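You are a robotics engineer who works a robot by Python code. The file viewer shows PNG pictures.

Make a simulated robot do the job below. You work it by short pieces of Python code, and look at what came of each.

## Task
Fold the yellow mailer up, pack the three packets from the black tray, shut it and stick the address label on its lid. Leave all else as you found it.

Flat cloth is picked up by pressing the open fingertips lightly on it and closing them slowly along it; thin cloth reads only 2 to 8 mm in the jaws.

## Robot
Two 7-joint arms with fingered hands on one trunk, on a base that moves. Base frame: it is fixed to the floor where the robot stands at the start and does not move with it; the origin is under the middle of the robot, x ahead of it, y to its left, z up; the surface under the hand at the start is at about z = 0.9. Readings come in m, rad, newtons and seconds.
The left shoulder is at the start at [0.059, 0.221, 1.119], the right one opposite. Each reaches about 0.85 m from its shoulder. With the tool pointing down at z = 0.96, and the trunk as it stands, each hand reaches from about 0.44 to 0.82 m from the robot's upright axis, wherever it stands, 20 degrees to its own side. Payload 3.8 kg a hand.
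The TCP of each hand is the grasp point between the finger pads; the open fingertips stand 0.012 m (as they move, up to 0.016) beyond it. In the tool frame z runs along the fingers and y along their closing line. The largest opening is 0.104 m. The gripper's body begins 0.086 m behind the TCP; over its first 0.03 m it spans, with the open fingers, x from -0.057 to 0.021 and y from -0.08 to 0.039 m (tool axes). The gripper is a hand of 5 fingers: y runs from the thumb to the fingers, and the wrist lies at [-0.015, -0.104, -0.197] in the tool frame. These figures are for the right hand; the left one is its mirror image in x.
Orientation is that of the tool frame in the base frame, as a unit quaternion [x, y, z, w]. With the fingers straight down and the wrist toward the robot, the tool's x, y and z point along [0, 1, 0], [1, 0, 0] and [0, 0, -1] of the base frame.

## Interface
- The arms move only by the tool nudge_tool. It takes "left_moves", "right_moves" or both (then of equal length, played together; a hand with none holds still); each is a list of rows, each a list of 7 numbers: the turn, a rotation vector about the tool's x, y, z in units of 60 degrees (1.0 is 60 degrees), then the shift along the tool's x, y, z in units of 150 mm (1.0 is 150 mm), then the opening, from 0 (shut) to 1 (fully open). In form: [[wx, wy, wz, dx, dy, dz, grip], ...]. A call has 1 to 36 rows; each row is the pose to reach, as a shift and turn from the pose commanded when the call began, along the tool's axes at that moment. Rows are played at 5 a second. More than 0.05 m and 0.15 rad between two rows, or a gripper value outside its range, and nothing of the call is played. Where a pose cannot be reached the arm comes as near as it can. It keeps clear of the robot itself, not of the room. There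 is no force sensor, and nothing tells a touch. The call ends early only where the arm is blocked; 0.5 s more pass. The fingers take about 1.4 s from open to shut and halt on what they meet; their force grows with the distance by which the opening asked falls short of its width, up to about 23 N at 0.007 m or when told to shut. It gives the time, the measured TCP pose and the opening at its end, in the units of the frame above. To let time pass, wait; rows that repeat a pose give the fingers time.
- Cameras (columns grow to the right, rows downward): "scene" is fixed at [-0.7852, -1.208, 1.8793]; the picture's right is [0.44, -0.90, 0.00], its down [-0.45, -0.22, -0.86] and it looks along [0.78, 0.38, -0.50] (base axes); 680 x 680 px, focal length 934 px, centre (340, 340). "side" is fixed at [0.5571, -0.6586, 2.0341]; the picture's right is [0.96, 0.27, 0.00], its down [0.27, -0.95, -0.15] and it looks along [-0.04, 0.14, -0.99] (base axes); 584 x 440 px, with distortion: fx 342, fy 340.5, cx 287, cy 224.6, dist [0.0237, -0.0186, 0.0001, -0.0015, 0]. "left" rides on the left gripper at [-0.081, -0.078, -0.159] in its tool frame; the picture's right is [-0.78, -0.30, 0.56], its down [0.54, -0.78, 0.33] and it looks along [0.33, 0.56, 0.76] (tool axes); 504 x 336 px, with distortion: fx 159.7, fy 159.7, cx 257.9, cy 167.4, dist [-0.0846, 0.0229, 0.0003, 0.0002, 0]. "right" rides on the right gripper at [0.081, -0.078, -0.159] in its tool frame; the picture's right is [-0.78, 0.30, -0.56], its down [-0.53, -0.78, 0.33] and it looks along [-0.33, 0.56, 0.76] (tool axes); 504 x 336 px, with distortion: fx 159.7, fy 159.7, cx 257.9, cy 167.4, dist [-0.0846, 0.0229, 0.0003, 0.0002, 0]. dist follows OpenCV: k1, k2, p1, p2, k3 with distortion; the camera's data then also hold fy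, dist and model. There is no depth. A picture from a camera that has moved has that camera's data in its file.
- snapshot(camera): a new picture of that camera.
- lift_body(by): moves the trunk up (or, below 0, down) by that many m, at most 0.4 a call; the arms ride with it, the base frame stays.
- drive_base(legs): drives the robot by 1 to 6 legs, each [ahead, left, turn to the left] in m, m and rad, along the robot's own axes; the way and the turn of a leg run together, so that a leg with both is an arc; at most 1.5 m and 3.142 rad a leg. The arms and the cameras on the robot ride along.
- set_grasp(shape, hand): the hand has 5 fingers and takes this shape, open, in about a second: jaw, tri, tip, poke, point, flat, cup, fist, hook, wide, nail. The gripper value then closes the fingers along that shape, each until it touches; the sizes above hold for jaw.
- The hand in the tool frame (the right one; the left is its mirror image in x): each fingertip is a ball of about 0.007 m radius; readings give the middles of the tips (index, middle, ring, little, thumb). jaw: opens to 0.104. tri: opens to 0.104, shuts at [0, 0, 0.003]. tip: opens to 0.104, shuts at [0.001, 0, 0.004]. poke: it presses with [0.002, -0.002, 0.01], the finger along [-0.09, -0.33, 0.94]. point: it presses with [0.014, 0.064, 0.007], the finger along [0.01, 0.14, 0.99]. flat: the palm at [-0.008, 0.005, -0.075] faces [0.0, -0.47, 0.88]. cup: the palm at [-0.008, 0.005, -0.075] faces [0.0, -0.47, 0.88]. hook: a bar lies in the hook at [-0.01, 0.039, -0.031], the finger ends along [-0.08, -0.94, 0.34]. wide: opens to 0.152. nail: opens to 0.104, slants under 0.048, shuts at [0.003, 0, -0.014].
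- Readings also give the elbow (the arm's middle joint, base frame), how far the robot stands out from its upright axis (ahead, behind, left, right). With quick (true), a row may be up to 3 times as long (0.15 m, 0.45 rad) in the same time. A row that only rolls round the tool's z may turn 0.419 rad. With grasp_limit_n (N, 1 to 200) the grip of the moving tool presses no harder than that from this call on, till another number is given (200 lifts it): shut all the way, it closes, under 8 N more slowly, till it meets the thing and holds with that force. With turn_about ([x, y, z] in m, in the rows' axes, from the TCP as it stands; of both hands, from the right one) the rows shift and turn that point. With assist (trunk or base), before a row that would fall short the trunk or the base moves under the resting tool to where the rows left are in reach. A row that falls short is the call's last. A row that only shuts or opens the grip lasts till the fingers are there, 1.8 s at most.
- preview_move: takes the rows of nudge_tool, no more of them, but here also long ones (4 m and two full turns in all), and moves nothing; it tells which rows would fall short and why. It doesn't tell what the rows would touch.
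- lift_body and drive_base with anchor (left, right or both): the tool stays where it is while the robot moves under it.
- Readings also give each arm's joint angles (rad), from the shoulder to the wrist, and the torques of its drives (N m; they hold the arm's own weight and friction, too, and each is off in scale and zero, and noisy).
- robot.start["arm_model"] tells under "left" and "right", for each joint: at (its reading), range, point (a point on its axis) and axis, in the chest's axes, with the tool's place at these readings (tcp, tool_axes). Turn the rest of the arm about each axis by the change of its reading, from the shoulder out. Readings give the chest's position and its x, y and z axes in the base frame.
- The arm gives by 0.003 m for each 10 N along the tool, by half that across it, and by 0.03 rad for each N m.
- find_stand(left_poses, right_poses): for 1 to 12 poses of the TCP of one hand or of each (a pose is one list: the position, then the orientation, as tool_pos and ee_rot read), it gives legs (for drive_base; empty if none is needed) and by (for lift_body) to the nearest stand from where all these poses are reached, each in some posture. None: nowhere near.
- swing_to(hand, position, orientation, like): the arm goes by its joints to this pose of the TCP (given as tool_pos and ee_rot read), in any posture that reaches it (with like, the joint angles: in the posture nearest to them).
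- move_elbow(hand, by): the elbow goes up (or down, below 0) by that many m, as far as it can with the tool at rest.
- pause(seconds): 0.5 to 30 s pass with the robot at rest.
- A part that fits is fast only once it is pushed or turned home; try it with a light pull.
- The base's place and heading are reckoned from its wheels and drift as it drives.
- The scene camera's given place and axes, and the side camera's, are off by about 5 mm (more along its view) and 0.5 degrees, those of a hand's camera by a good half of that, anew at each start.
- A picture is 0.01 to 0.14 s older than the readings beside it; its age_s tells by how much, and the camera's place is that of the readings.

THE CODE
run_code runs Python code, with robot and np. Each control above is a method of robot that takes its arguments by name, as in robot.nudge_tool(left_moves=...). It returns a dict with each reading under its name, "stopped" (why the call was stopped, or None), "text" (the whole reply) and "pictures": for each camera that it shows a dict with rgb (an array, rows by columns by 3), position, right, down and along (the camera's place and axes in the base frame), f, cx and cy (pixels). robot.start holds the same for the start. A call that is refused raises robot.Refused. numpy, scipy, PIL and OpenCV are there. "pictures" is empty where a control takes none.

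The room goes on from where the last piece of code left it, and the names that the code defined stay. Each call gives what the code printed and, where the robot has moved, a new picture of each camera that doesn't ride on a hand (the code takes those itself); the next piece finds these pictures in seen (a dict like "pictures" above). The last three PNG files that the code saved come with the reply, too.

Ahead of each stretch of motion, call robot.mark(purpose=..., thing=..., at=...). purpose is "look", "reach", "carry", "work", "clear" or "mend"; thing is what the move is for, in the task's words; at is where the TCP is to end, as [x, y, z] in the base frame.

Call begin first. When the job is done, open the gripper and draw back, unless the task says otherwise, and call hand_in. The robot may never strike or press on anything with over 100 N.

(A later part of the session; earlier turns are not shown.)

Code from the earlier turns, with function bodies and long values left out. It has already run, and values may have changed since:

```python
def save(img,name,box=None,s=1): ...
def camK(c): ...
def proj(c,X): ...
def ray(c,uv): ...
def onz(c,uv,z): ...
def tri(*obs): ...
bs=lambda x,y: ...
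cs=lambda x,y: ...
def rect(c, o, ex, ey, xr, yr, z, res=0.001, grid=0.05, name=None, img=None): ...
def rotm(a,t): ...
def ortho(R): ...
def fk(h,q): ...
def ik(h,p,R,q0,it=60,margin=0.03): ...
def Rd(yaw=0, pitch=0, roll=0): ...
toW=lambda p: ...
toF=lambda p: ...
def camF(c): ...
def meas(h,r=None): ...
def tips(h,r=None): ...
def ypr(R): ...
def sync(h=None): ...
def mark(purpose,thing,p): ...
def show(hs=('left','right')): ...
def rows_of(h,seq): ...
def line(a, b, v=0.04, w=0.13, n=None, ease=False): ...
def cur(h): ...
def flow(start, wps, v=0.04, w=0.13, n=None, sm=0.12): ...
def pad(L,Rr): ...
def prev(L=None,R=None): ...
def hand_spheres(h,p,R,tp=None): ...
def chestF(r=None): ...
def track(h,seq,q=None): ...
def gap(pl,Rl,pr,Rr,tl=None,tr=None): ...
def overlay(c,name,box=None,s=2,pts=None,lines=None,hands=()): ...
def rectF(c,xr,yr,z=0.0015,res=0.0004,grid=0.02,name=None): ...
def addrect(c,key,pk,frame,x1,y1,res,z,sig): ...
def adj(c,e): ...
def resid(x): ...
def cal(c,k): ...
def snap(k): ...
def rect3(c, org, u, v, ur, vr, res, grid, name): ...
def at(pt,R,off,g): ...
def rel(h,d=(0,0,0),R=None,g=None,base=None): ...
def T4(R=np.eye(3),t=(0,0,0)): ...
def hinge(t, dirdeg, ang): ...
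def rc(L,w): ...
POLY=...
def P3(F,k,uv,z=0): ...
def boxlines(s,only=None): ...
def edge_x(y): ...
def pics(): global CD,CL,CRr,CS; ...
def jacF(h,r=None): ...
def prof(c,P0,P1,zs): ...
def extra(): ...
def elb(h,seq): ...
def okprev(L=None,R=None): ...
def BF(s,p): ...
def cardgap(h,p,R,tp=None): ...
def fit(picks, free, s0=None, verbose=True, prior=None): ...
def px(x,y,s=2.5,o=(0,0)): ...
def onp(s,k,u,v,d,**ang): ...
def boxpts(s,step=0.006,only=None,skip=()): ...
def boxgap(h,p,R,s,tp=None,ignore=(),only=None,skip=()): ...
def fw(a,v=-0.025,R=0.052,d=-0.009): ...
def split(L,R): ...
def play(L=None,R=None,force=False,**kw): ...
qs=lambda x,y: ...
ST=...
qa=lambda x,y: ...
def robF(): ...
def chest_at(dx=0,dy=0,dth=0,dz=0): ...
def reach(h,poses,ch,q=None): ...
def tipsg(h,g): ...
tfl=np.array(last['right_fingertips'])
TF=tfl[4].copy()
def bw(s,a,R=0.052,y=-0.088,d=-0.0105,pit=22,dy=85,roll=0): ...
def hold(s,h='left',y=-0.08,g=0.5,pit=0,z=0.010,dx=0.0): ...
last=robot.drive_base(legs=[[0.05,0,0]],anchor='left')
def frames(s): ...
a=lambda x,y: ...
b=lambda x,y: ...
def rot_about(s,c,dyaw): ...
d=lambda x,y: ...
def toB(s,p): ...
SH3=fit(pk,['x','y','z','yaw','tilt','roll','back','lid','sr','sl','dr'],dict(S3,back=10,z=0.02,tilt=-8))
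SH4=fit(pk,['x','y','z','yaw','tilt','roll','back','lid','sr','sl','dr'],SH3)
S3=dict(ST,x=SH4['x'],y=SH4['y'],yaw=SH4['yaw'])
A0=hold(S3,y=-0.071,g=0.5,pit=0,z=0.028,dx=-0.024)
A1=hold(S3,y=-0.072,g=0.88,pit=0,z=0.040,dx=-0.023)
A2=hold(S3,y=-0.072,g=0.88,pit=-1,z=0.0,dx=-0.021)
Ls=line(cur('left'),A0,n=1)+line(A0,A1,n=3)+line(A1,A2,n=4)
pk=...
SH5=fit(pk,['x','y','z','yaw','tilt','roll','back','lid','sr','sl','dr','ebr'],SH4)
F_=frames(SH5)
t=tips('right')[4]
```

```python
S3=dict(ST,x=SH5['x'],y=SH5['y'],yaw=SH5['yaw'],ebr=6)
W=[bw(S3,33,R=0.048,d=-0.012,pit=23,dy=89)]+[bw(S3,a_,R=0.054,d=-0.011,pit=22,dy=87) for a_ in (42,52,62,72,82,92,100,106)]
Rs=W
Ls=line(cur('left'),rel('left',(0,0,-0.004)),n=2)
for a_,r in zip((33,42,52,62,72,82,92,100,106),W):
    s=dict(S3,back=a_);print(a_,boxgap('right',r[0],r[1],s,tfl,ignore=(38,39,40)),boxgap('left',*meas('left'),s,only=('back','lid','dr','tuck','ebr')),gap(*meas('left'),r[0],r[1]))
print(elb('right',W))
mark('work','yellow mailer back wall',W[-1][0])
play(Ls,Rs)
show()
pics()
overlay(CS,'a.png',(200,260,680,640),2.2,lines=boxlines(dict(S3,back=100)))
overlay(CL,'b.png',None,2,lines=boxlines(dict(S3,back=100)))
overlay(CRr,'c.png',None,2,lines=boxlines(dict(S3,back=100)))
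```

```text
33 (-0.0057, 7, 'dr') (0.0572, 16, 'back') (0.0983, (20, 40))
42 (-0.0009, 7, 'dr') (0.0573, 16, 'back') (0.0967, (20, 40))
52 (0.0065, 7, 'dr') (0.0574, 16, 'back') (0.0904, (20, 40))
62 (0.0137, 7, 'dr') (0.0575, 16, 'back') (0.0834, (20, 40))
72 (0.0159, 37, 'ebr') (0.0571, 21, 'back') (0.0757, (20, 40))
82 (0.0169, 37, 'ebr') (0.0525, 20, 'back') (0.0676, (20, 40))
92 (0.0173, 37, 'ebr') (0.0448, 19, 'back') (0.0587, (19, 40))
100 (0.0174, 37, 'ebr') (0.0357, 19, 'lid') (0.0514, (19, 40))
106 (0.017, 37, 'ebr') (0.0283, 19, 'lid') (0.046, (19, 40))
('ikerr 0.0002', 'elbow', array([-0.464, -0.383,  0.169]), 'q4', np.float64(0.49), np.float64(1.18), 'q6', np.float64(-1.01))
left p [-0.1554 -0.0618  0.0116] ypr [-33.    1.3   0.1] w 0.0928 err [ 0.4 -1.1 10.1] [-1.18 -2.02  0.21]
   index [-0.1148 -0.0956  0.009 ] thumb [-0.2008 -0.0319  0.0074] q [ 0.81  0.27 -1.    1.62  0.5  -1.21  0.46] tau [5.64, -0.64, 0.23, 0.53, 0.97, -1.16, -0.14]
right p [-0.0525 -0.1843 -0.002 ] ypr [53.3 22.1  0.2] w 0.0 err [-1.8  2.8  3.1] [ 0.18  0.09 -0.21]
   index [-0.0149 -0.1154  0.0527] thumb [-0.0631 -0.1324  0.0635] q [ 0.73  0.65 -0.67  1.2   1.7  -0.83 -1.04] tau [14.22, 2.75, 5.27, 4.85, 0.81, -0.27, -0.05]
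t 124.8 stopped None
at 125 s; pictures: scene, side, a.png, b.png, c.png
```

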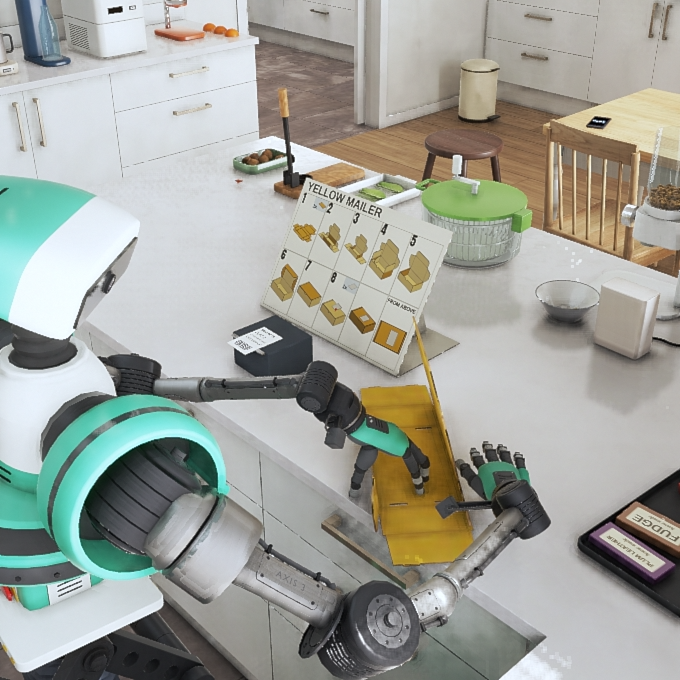

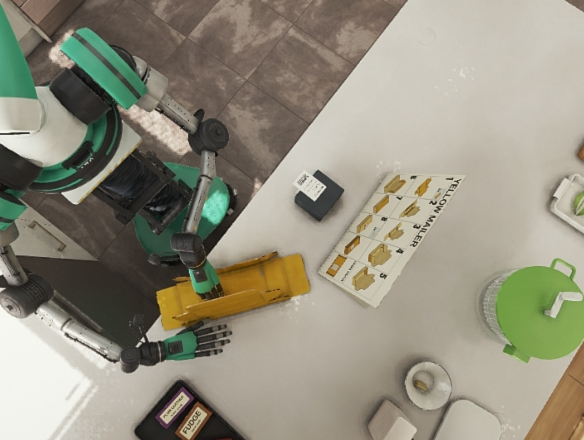

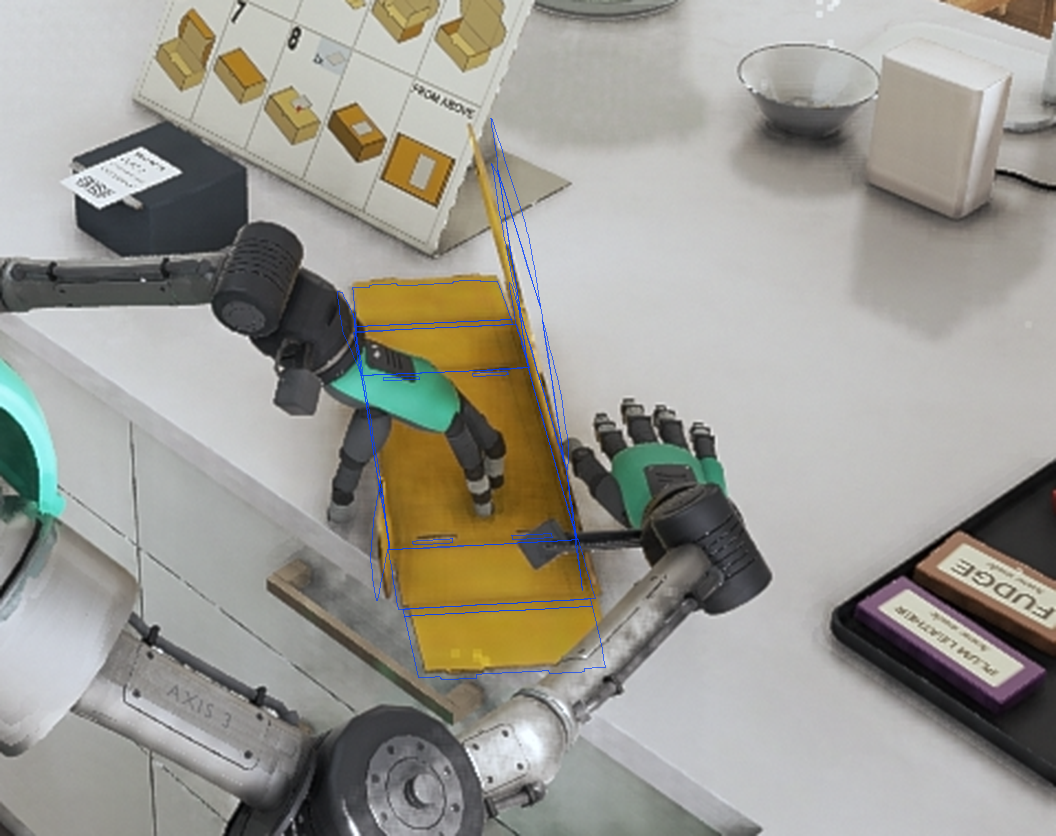

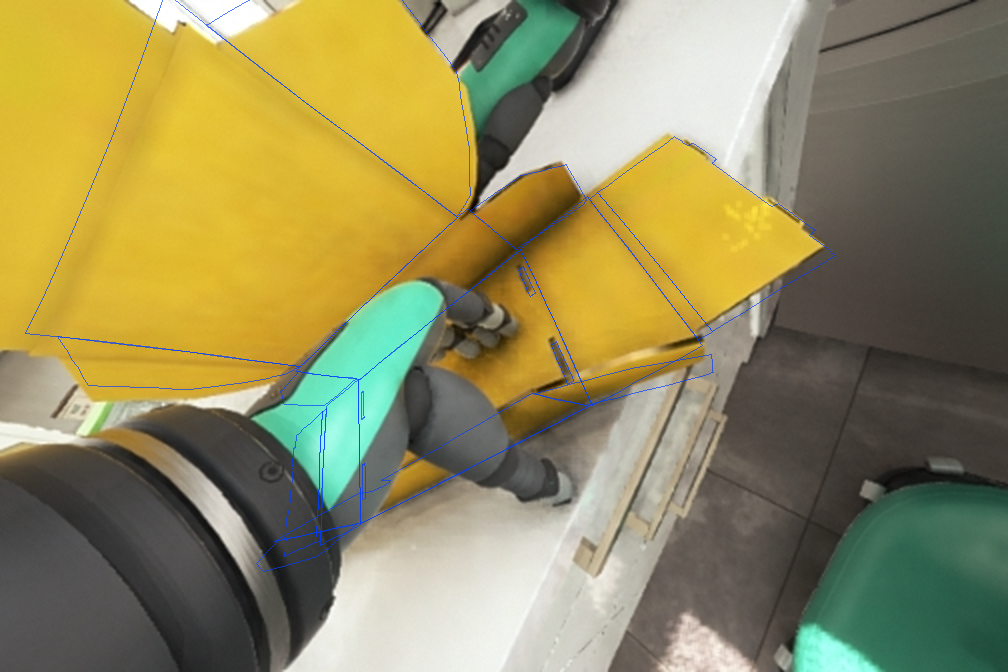

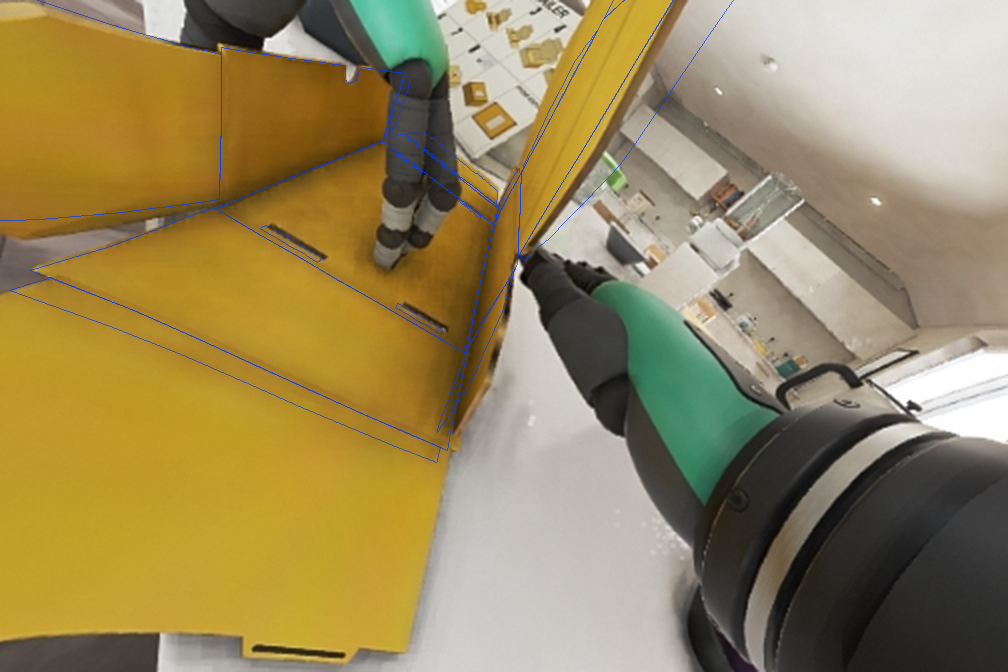

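```python
def holdT(s,h='left',y=-0.08,g=0.5,pit=0,z=0.005,x=-0.0785,dyaw=0):
    t=tipsg(h,g);R=Rd(s['yaw']+dyaw,pit,0)
    return (BF(s,(x,y,z))-R@t[4],R,g)
B1=hold(S3,y=-0.078,g=0.64,pit=0,z=0.0,dx=-0.001)
B2=holdT(S3,y=-0.080,g=0.15,pit=14,z=0.002,x=-0.078)
Ls=line(cur('left'),B1,n=2)+line(B1,B2,n=5)
al=[106,106,107,109,112,117,123,131,139,146,152,155]
Rs=[bw(S3,a_,R=np.interp(a_,[106,125],[0.053,0.050]),d=-0.011,pit=21,dy=87) for a_ in al]
Ls,Rs=pad(Ls,Rs)
for l,r,a_ in zip(Ls,Rs,al):
    for lid in range(0,-60,-3):
        s=dict(S3,back=min(150,a_-5),lid=lid);g_=boxgap('left',l[0],l[1],s,tipsg('left',l[2]),only=('back','lid','dr','tuck'))
        if g_[0]>0:break
    print(a_,lid,g_,boxgap('right',r[0],r[1],s,tfl,ignore=(38,39,40)),boxgap('left',l[0],l[1],s,tipsg('left',l[2]),only=('front',),ignore=(39,40)))
print(elb('right',Rs),elb('left',Ls))
```

```text
106 0 (0.0367, 19, 'back') (0.0129, 37, 'ebr') (-0.0004, 35, 'front')
106 0 (0.0335, 19, 'back') (0.0129, 37, 'ebr') (-0.005, 35, 'front')
107 0 (0.0409, 18, 'lid') (0.013, 37, 'ebr') (0.0001, 35, 'front')
109 0 (0.047, 18, 'lid') (0.0128, 37, 'ebr') (0.0061, 35, 'front')
112 0 (0.0517, 18, 'lid') (0.0126, 37, 'ebr') (0.0117, 10, 'front')
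117 0 (0.0531, 18, 'lid') (0.0124, 37, 'ebr') (0.0134, 38, 'front')
123 0 (0.0496, 8, 'lid') (0.0119, 37, 'ebr') (0.0113, 34, 'front')
131 0 (0.0293, 8, 'lid') (0.0107, 37, 'ebr') (0.0113, 34, 'front')
139 0 (0.0081, 8, 'lid') (0.0095, 37, 'ebr') (0.0113, 34, 'front')
146 -9 (0.0034, 8, 'lid') (0.0079, 37, 'ebr') (0.0113, 34, 'front')
152 -18 (0.0016, 8, 'lid') (0.0064, 37, 'ebr') (0.0113, 34, 'front')
155 -24 (0.0033, 8, 'lid') (0.0057, 37, 'ebr') (0.0113, 34, 'front')
('ikerr 0.0001', 'elbow', array([-0.486, -0.395,  0.161]), 'q4', np.float64(1.18), np.float64(1.32), 'q6', np.float64(-0.84)) ('ikerr 0.0001', 'elbow', array([-0.465,  0.31 ,  0.126]), 'q4', np.float64(1.55), np.float64(1.81), 'q6', np.float64(-1.21))
at 125 s; pictures: none, as the robot has not moved
```

```python
B1=hold(S3,y=-0.078,g=0.68,pit=1,z=0.0,dx=-0.006)
Ls=line(cur('left'),B1,n=2)+line(B1,B2,n=5)
mark('work','yellow mailer back wall',Rs[-1][0])
play(Ls,Rs)
show()
pics()
s=dict(S3,back=149,lid=-22)
overlay(CS,'a.png',(200,260,680,640),2.2,lines=boxlines(s))
overlay(CL,'b.png',None,2,lines=boxlines(s))
overlay(CRr,'c.png',None,2,lines=boxlines(s))
print([toB(S3,t).round(4) for t in tips('left')],toB(S3,tips('right')[4]))
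```

```text
left p [-0.1748 -0.0554  0.0123] ypr [-33.6  13.9  -0. ] w 0.0218 err [-4.5  2.   4.4] [ 0.02  0.1  -0.07]
   index [-0.1717 -0.0644  0.0141] thumb [-0.1826 -0.0498  0.0106] q [ 0.65  0.41 -1.    1.84  0.3  -1.01  0.55] tau [11.22, -2.09, 5.53, 3.93, -1.19, 2.0, 0.11]
right p [-0.0808 -0.1668 -0.0247] ypr [52.9 21.5  0.8] w 0.0 err [0.9 1.  3.7] [ 0.85  0.38 -0.55]
   index [-0.0419 -0.0966  0.0299] thumb [-0.0869 -0.1167  0.0404] q [ 0.63  0.69 -0.68  1.32  1.66 -0.75 -0.98] tau [10.01, 1.11, 2.38, 5.4, 0.53, -1.34, -0.37]
t 127.7 stopped None
[array([-0.0604, -0.0864,  0.0141]), array([-0.0532, -0.0694,  0.0128]), array([-0.0519, -0.0539,  0.0153]), array([-0.0539, -0.0384,  0.0281]), array([-0.0776, -0.0803,  0.0106])] [ 0.0391 -0.0832  0.0404]
at 128 s; pictures: scene, side, a.png, b.png, c.png
```

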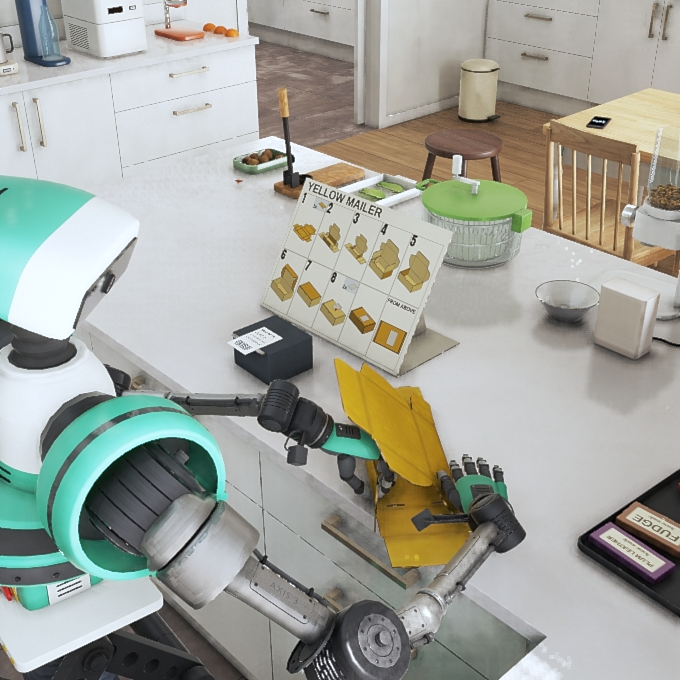

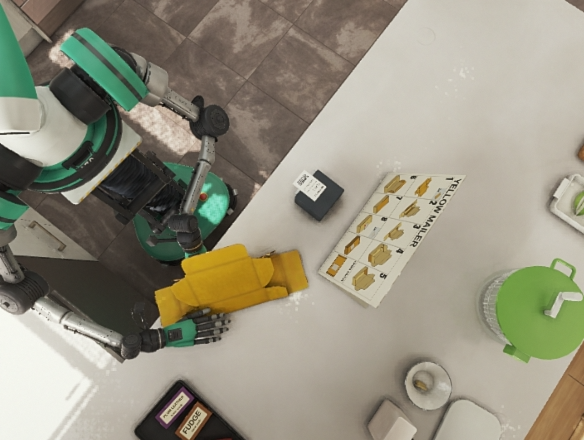

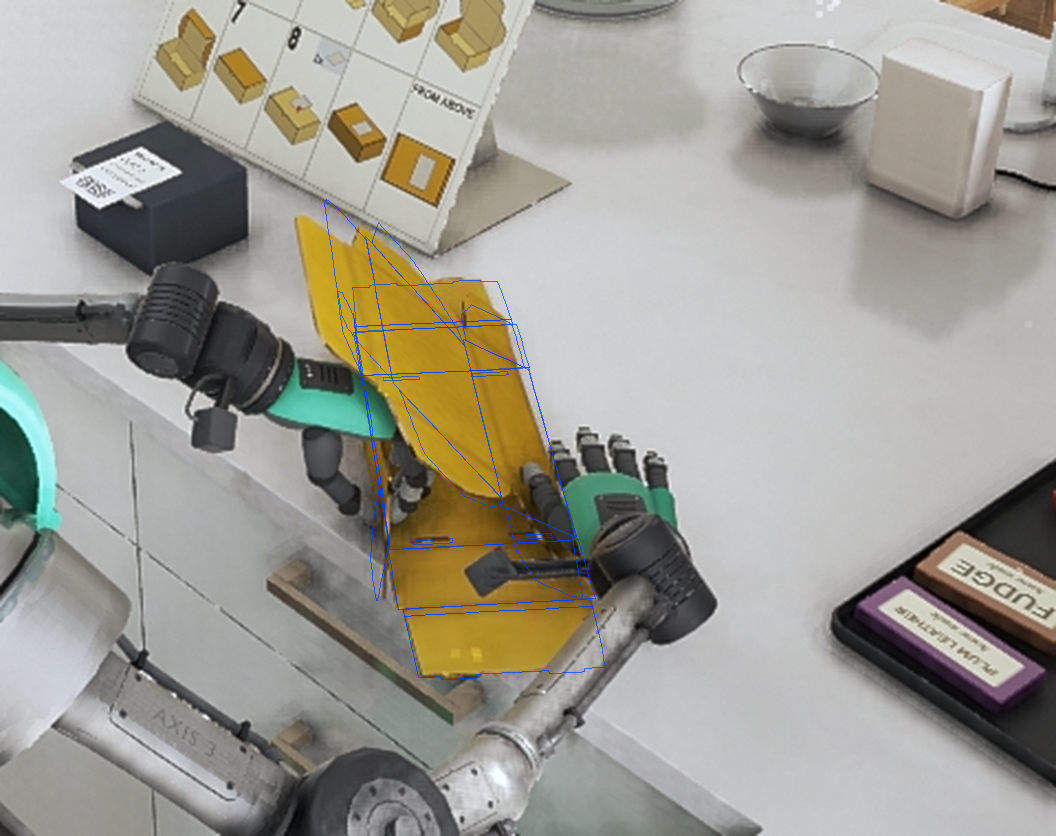

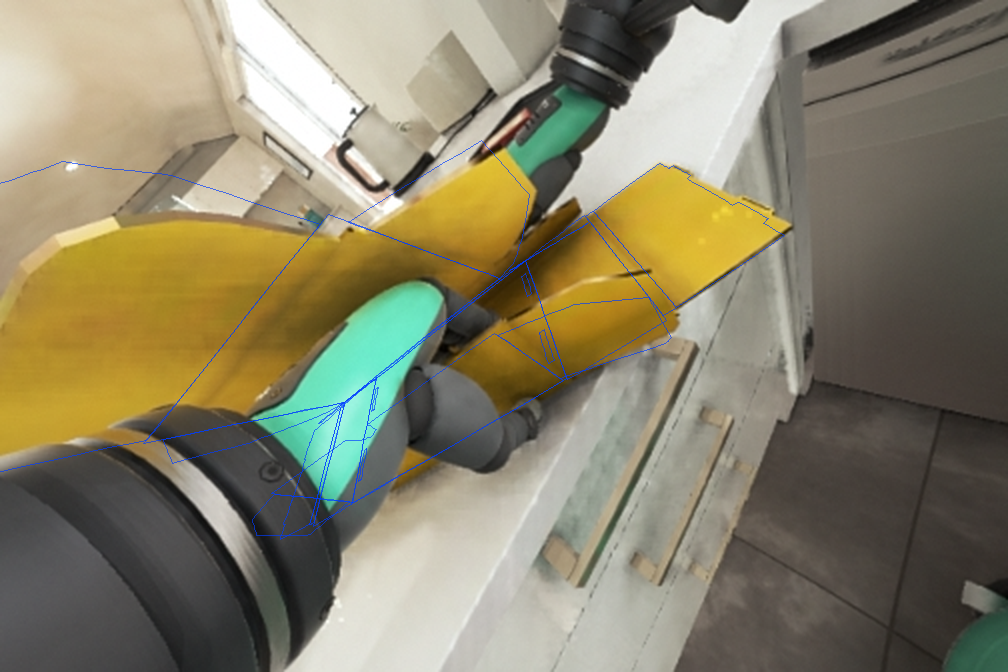

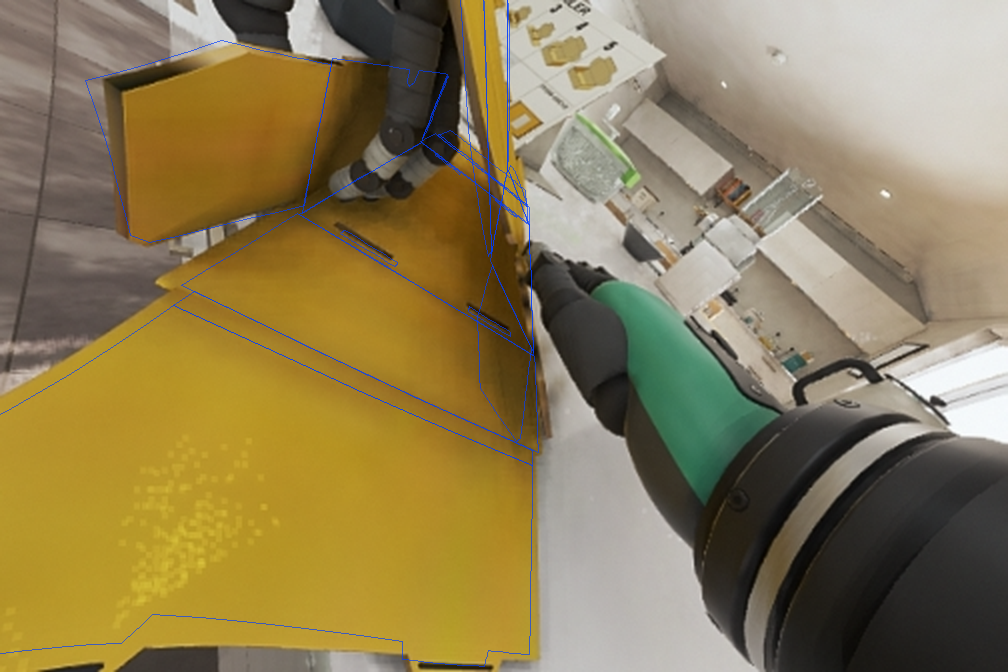

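```python
a2=lambda x,y:px(x,y,2.2,(200,260))
save(CS['rgb'],'a.png',(320,340,500,580),5)
save(CD['rgb'],'b.png',(140,220,320,360),6)
save(CL['rgb'],'c.png',(200,50,420,220),5)
```

```text
at 128 s; pictures: a.png, b.png, c.png
```

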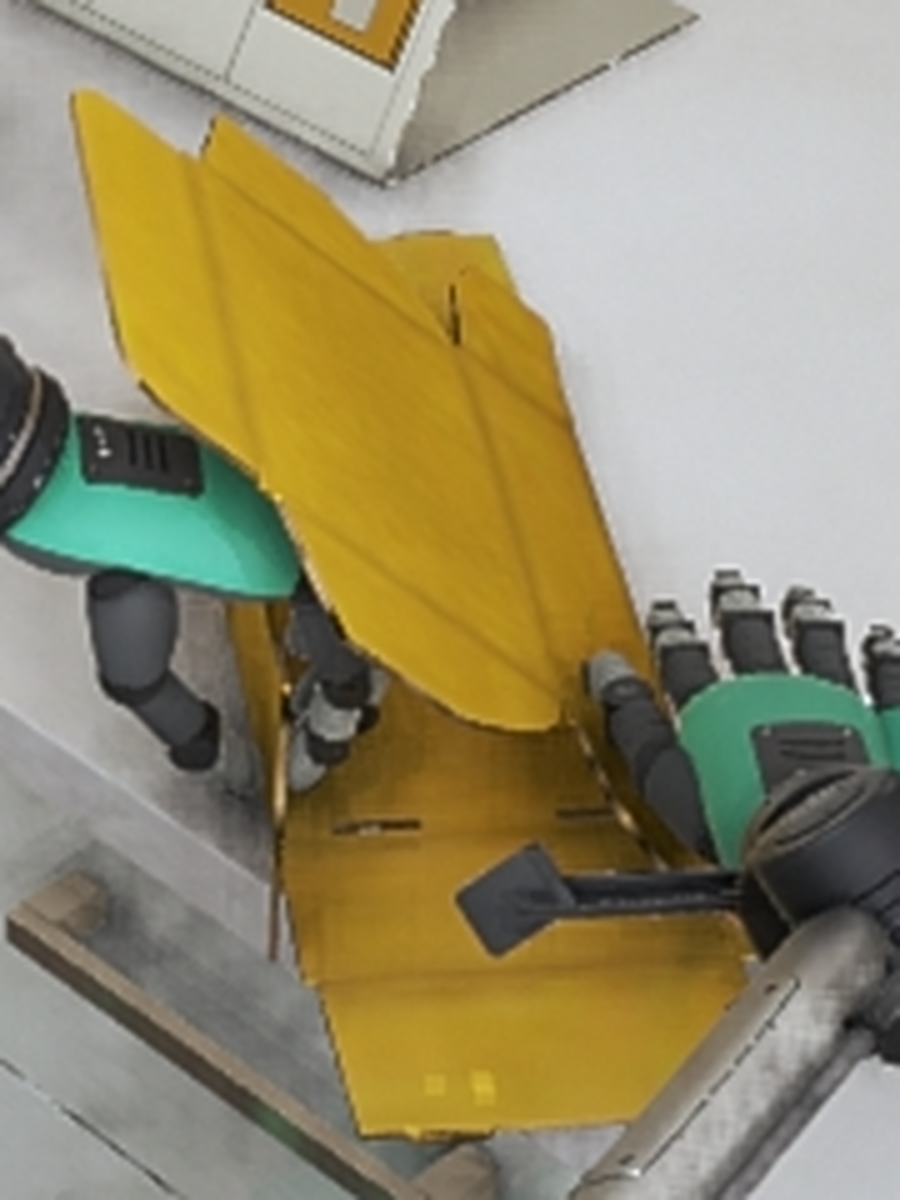

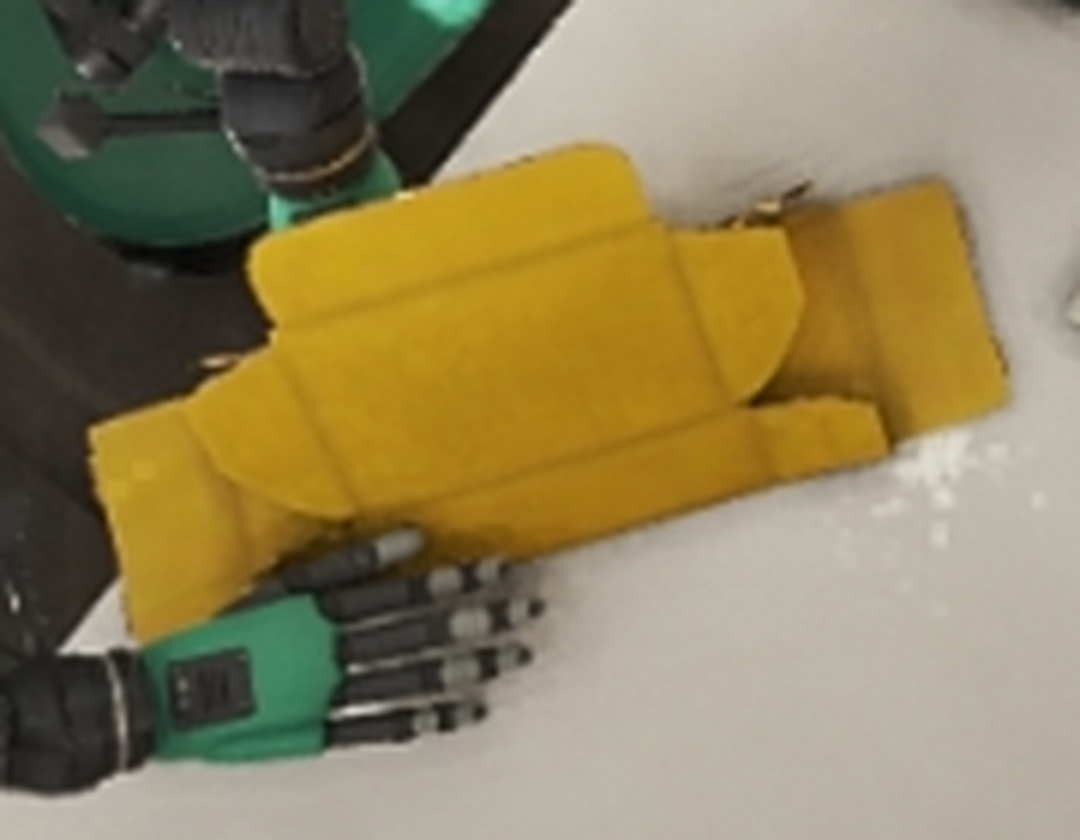

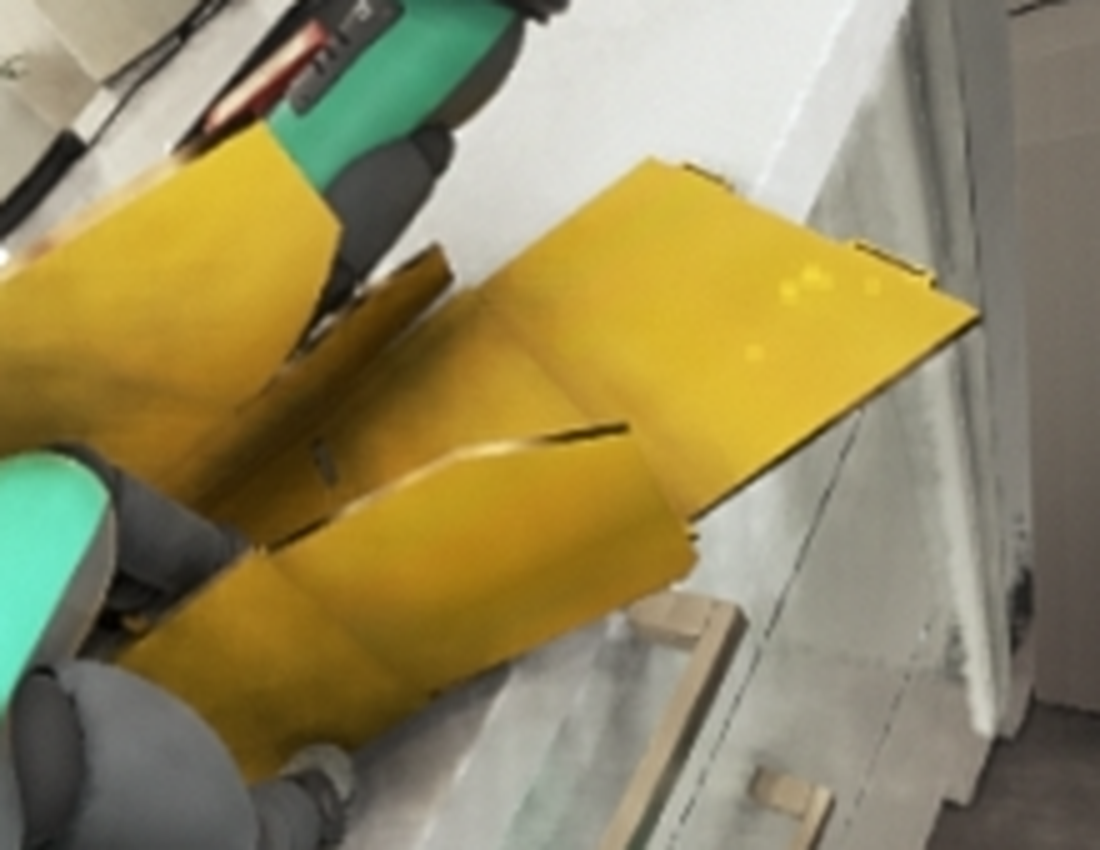

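```python
A=lambda x,y:px(x,y,5,(320,340));Dd=lambda x,y:px(x,y,6,(140,220));Cc=lambda x,y:px(x,y,5,(200,50))
pk=[(CS,'lid',(0,0.097),A(458,345)),(CS,'lid',(0,-0.097),A(560,722)),(CS,'dl',(0.054,-0.108),A(217,117)),(CS,'base',(-0.0365,-0.1018),A(377,827)),(CS,'ir',(0.0603,-0.0635),A(360,1133)),(CS,'il',(0.0603,-0.0635),A(495,237)),(CS,'ebl',(0.0638,-0.045),A(468,268)),
(CD,'il',(0.0603,0.0635),Dd(945,180)),(CD,'il',(0.0603,-0.0635),Dd(1012,402)),(CD,'ir',(0.0603,-0.0635),Dd(87,430)),(CD,'lid',(0,0.097),Dd(745,403)),(CD,'lid',(0,-0.097),Dd(355,516)),(CD,'lid',(0.134,0.097),Dd(662,218)),(CD,'lid',(0.134,-0.097),Dd(272,332)),(CD,'ebl',(0.0638,-0.045),Dd(875,403)),
(CL,'ir',(0.0603,-0.0635),Cc(980,315)),(CL,'ir',(0.0603,0.0635),Cc(652,158)),(CL,'ebr',(0.0638,0.045),Cc(438,245)),(CL,'dr',(0.054,0.108),Cc(263,122)),(CL,'efr',(0.0638,-0.045),Cc(628,428)),(CL,'front',(0.0635,0.1057),Cc(262,550)),(CL,'efr',(0.0638,-0.0075),Cc(697,555))]
SH6=fit(pk,['x','y','z','yaw','tilt','back','lid','ebr','ebl','dr','front','efr','sr'],dict(S3,back=142,lid=-10))
F_=frames(SH6);t=tips('right')[4];print('thumb in back frame',np.linalg.inv(F_['back'])@np.r_[t,1])
```

```text
{'x': -0.0805, 'y': -0.0249, 'z': 0.001, 'yaw': -31.6503, 'tilt': 0.9275, 'back': 137.234, 'lid': 0.3792, 'ebr': -3.1023, 'ebl': -5.4066, 'dr': 6.0007, 'front': 87.3895, 'efr': -10.3519, 'sr': -0.2623} res [3.6 2.6 0.2 1.9 3.2 1.1 0.3 0.6 0.8 0.4 3.1 1.2 0.7 1.4 0.7 0.2 0.8 0.  0.8 0.7 2.7 0.8]
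thumb in back frame [ 0.0459 -0.0816 -0.0106  1.    ]
at 128 s; pictures: none, as the robot has not moved
```

```python
S4=dict(ST,x=SH6['x'],y=SH6['y'],yaw=SH6['yaw'],efr=-11)
w=at(BF(S4,(0.022,-0.086,0.0195)),Rd(S3['yaw']+87,21,-10),TF,1.0)
Rs=line(cur('right'),w,n=4)
t=w[0]+np.array(tfl)@w[1].T;print([toB(S4,x).round(3) for x in t],toB(S4,w[0]+w[1]@[0.002,-0.04,-0.085]))
mark('work','yellow mailer back wall',w[0])
play(None,Rs)
show()
pics()
s=dict(S4,back=149,lid=-14)
overlay(CS,'a.png',(320,340,500,580),5,lines=boxlines(s))
overlay(CD,'b.png',(140,220,320,360),6,lines=boxlines(s))
F_=frames(s);t=tips('right')[4];print('thumb in back frame',np.linalg.inv(F_['back'])@np.r_[t,1])
print([toB(S4,t).round(4) for t in tips('left')],[toB(S4,t).round(4) for t in tips('right')])
```

```text
[array([ 0.061, -0.041,  0.02 ]), array([ 0.084, -0.035,  0.017]), array([ 0.104, -0.047,  0.02 ]), array([ 0.124, -0.074,  0.028]), array([ 0.022, -0.086,  0.02 ])] [ 0.0555 -0.1896  0.0315]
left p [-0.1721 -0.0577  0.0129] ypr [-33.7  14.4   0.1] w 0.0174 err [-1.8 -0.3  5. ] [-0.17 -0.39 -0.14]
   index [-0.1636 -0.0705  0.0132] thumb [-0.1818 -0.0501  0.0079] q [ 0.65  0.41 -1.    1.83  0.3  -1.    0.55] tau [8.63, -1.02, 3.17, 2.98, -0.15, 0.42, -0.1]
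right p [-0.0802 -0.1712 -0.0217] ypr [52.8 22.3 -8. ] w 0.0 err [ 1.5 -2.4 10.5] [ 2.23  0.8  -0.44]
   index [-0.0484 -0.0967  0.0317] thumb [-0.0902 -0.117   0.0406] q [ 0.59  0.73 -0.69  1.43  1.57 -0.64 -0.99] tau [2.13, -0.11, -3.23, 3.8, -0.62, -2.62, -0.86]
t 129.2 stopped None
thumb in back frame [ 0.0448 -0.0835 -0.0193  1.    ]
[array([-0.0468, -0.0824,  0.0132]), array([-0.0443, -0.0664,  0.0127]), array([-0.0498, -0.0495,  0.0143]), array([-0.0495, -0.0334,  0.0268]), array([-0.073 , -0.0747,  0.0079])] [array([ 0.065 , -0.0443,  0.0317]), array([ 0.0874, -0.0341,  0.0367]), array([ 0.1089, -0.0468,  0.0414]), array([ 0.1276, -0.0741,  0.0475]), array([ 0.0401, -0.0835,  0.0406])]
at 129 s; pictures: scene, side, a.png, b.png
```

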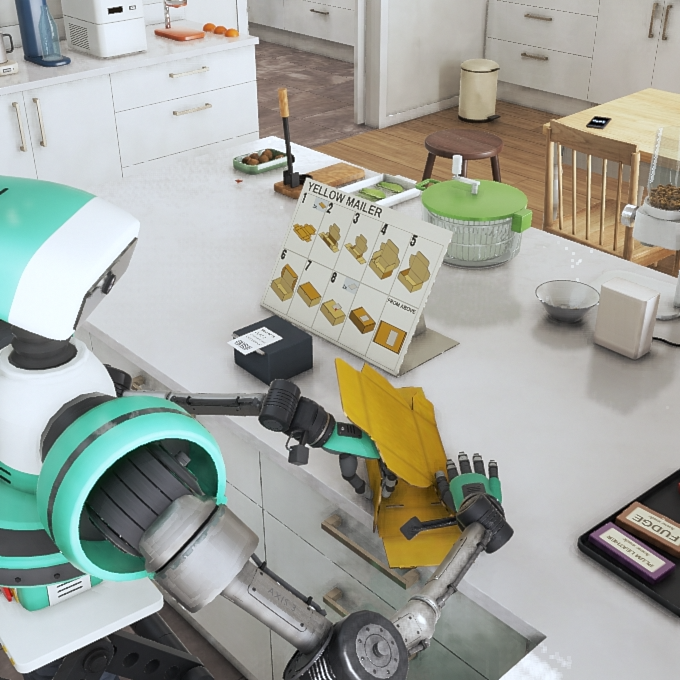

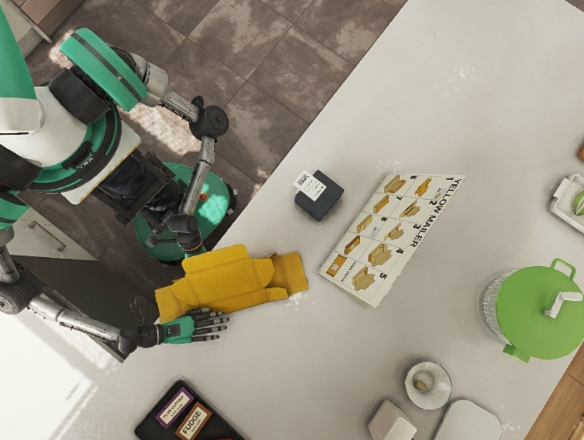

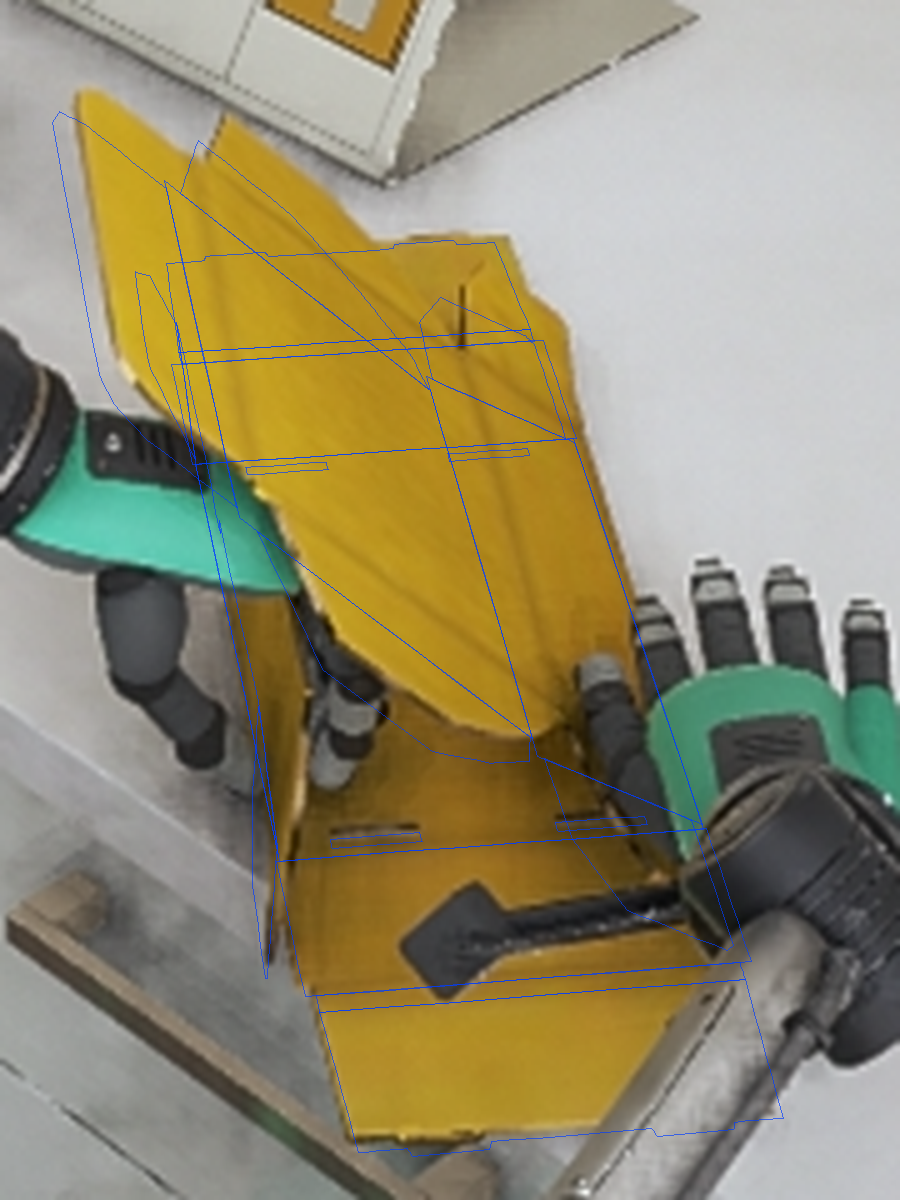

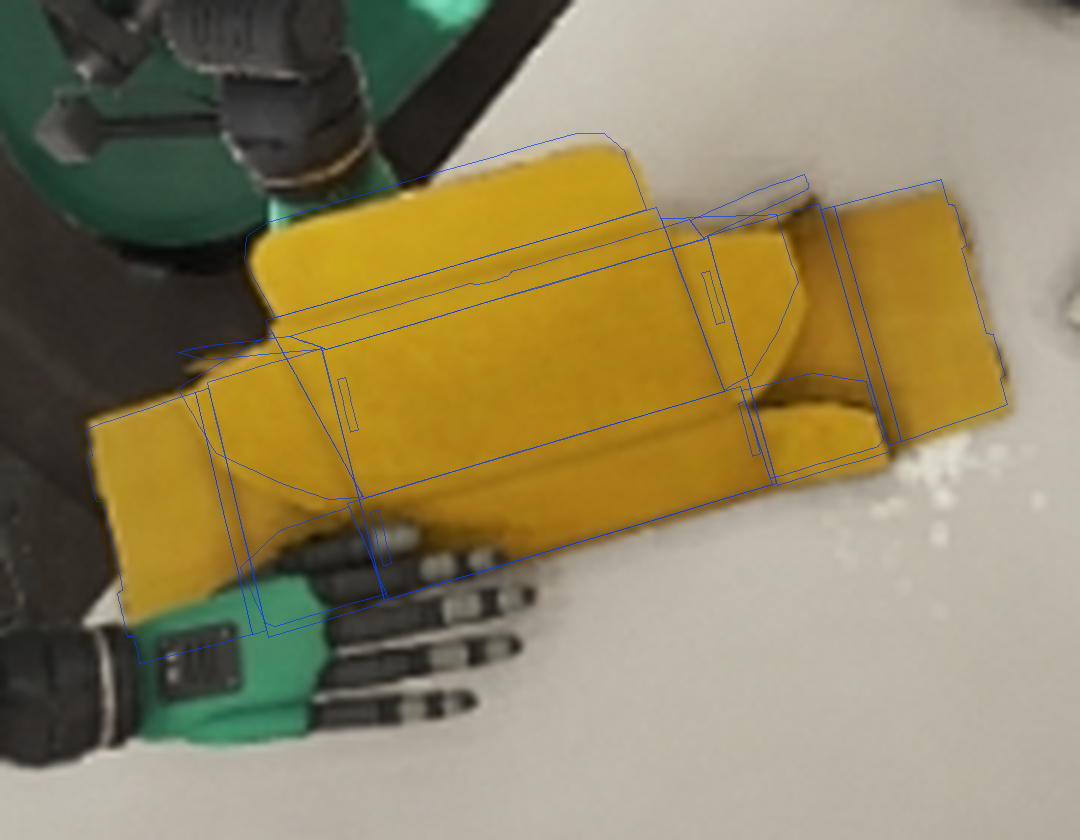

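```python
pk=[(CS,'lid',(0,0.097),A(463,347)),(CS,'dl',(0.054,-0.108),A(228,116)),(CS,'base',(-0.0365,-0.1018),A(375,829)),(CS,'ir',(0.0603,-0.0635),A(347,1138)),(CS,'il',(0.0603,-0.0635),A(508,237)),(CS,'ebl',(0.0638,-0.045),A(486,262)),(CS,'ebl',(0.0638,-0.0075),A(566,318)),
(CD,'il',(0.0603,0.0635),Dd(950,190)),(CD,'il',(0.0603,-0.0635),Dd(1015,412)),(CD,'ir',(0.0603,-0.0635),Dd(88,420)),(CD,'lid',(0,0.097),Dd(748,407)),(CD,'lid',(0,-0.097),Dd(355,514)),(CD,'lid',(0.134,0.097),Dd(665,220)),(CD,'lid',(0.134,-0.097),Dd(272,330)),(CD,'ebl',(0.0638,-0.045),Dd(878,412))]
SH7=fit(pk,['x','y','yaw','back','lid','ebl'],dict(SH6,tilt=0))
F_=frames(SH7);t=tips('right')[4];print('thumb in back frame',np.linalg.inv(F_['back'])@np.r_[t,1])
overlay(CRr,'a.png',(130,20,380,300),4,lines=None)
overlay(CL,'b.png',(150,50,420,240),4,lines=None)
overlay(CS,'c.png',(320,340,500,580),5,lines=boxlines(SH7))
```

```text
{'x': -0.0772, 'y': -0.023, 'yaw': -32.7099, 'back': 136.2216, 'lid': 1.019, 'ebl': -7.6553} res [2.2 0.9 0.8 1.2 0.5 0.4 2.  0.4 0.5 1.  2.5 2.1 0.7 0.4 0.2]
thumb in back frame [ 0.0481 -0.086  -0.0088  1.    ]
at 129 s; pictures: a.png, b.png, c.png
```

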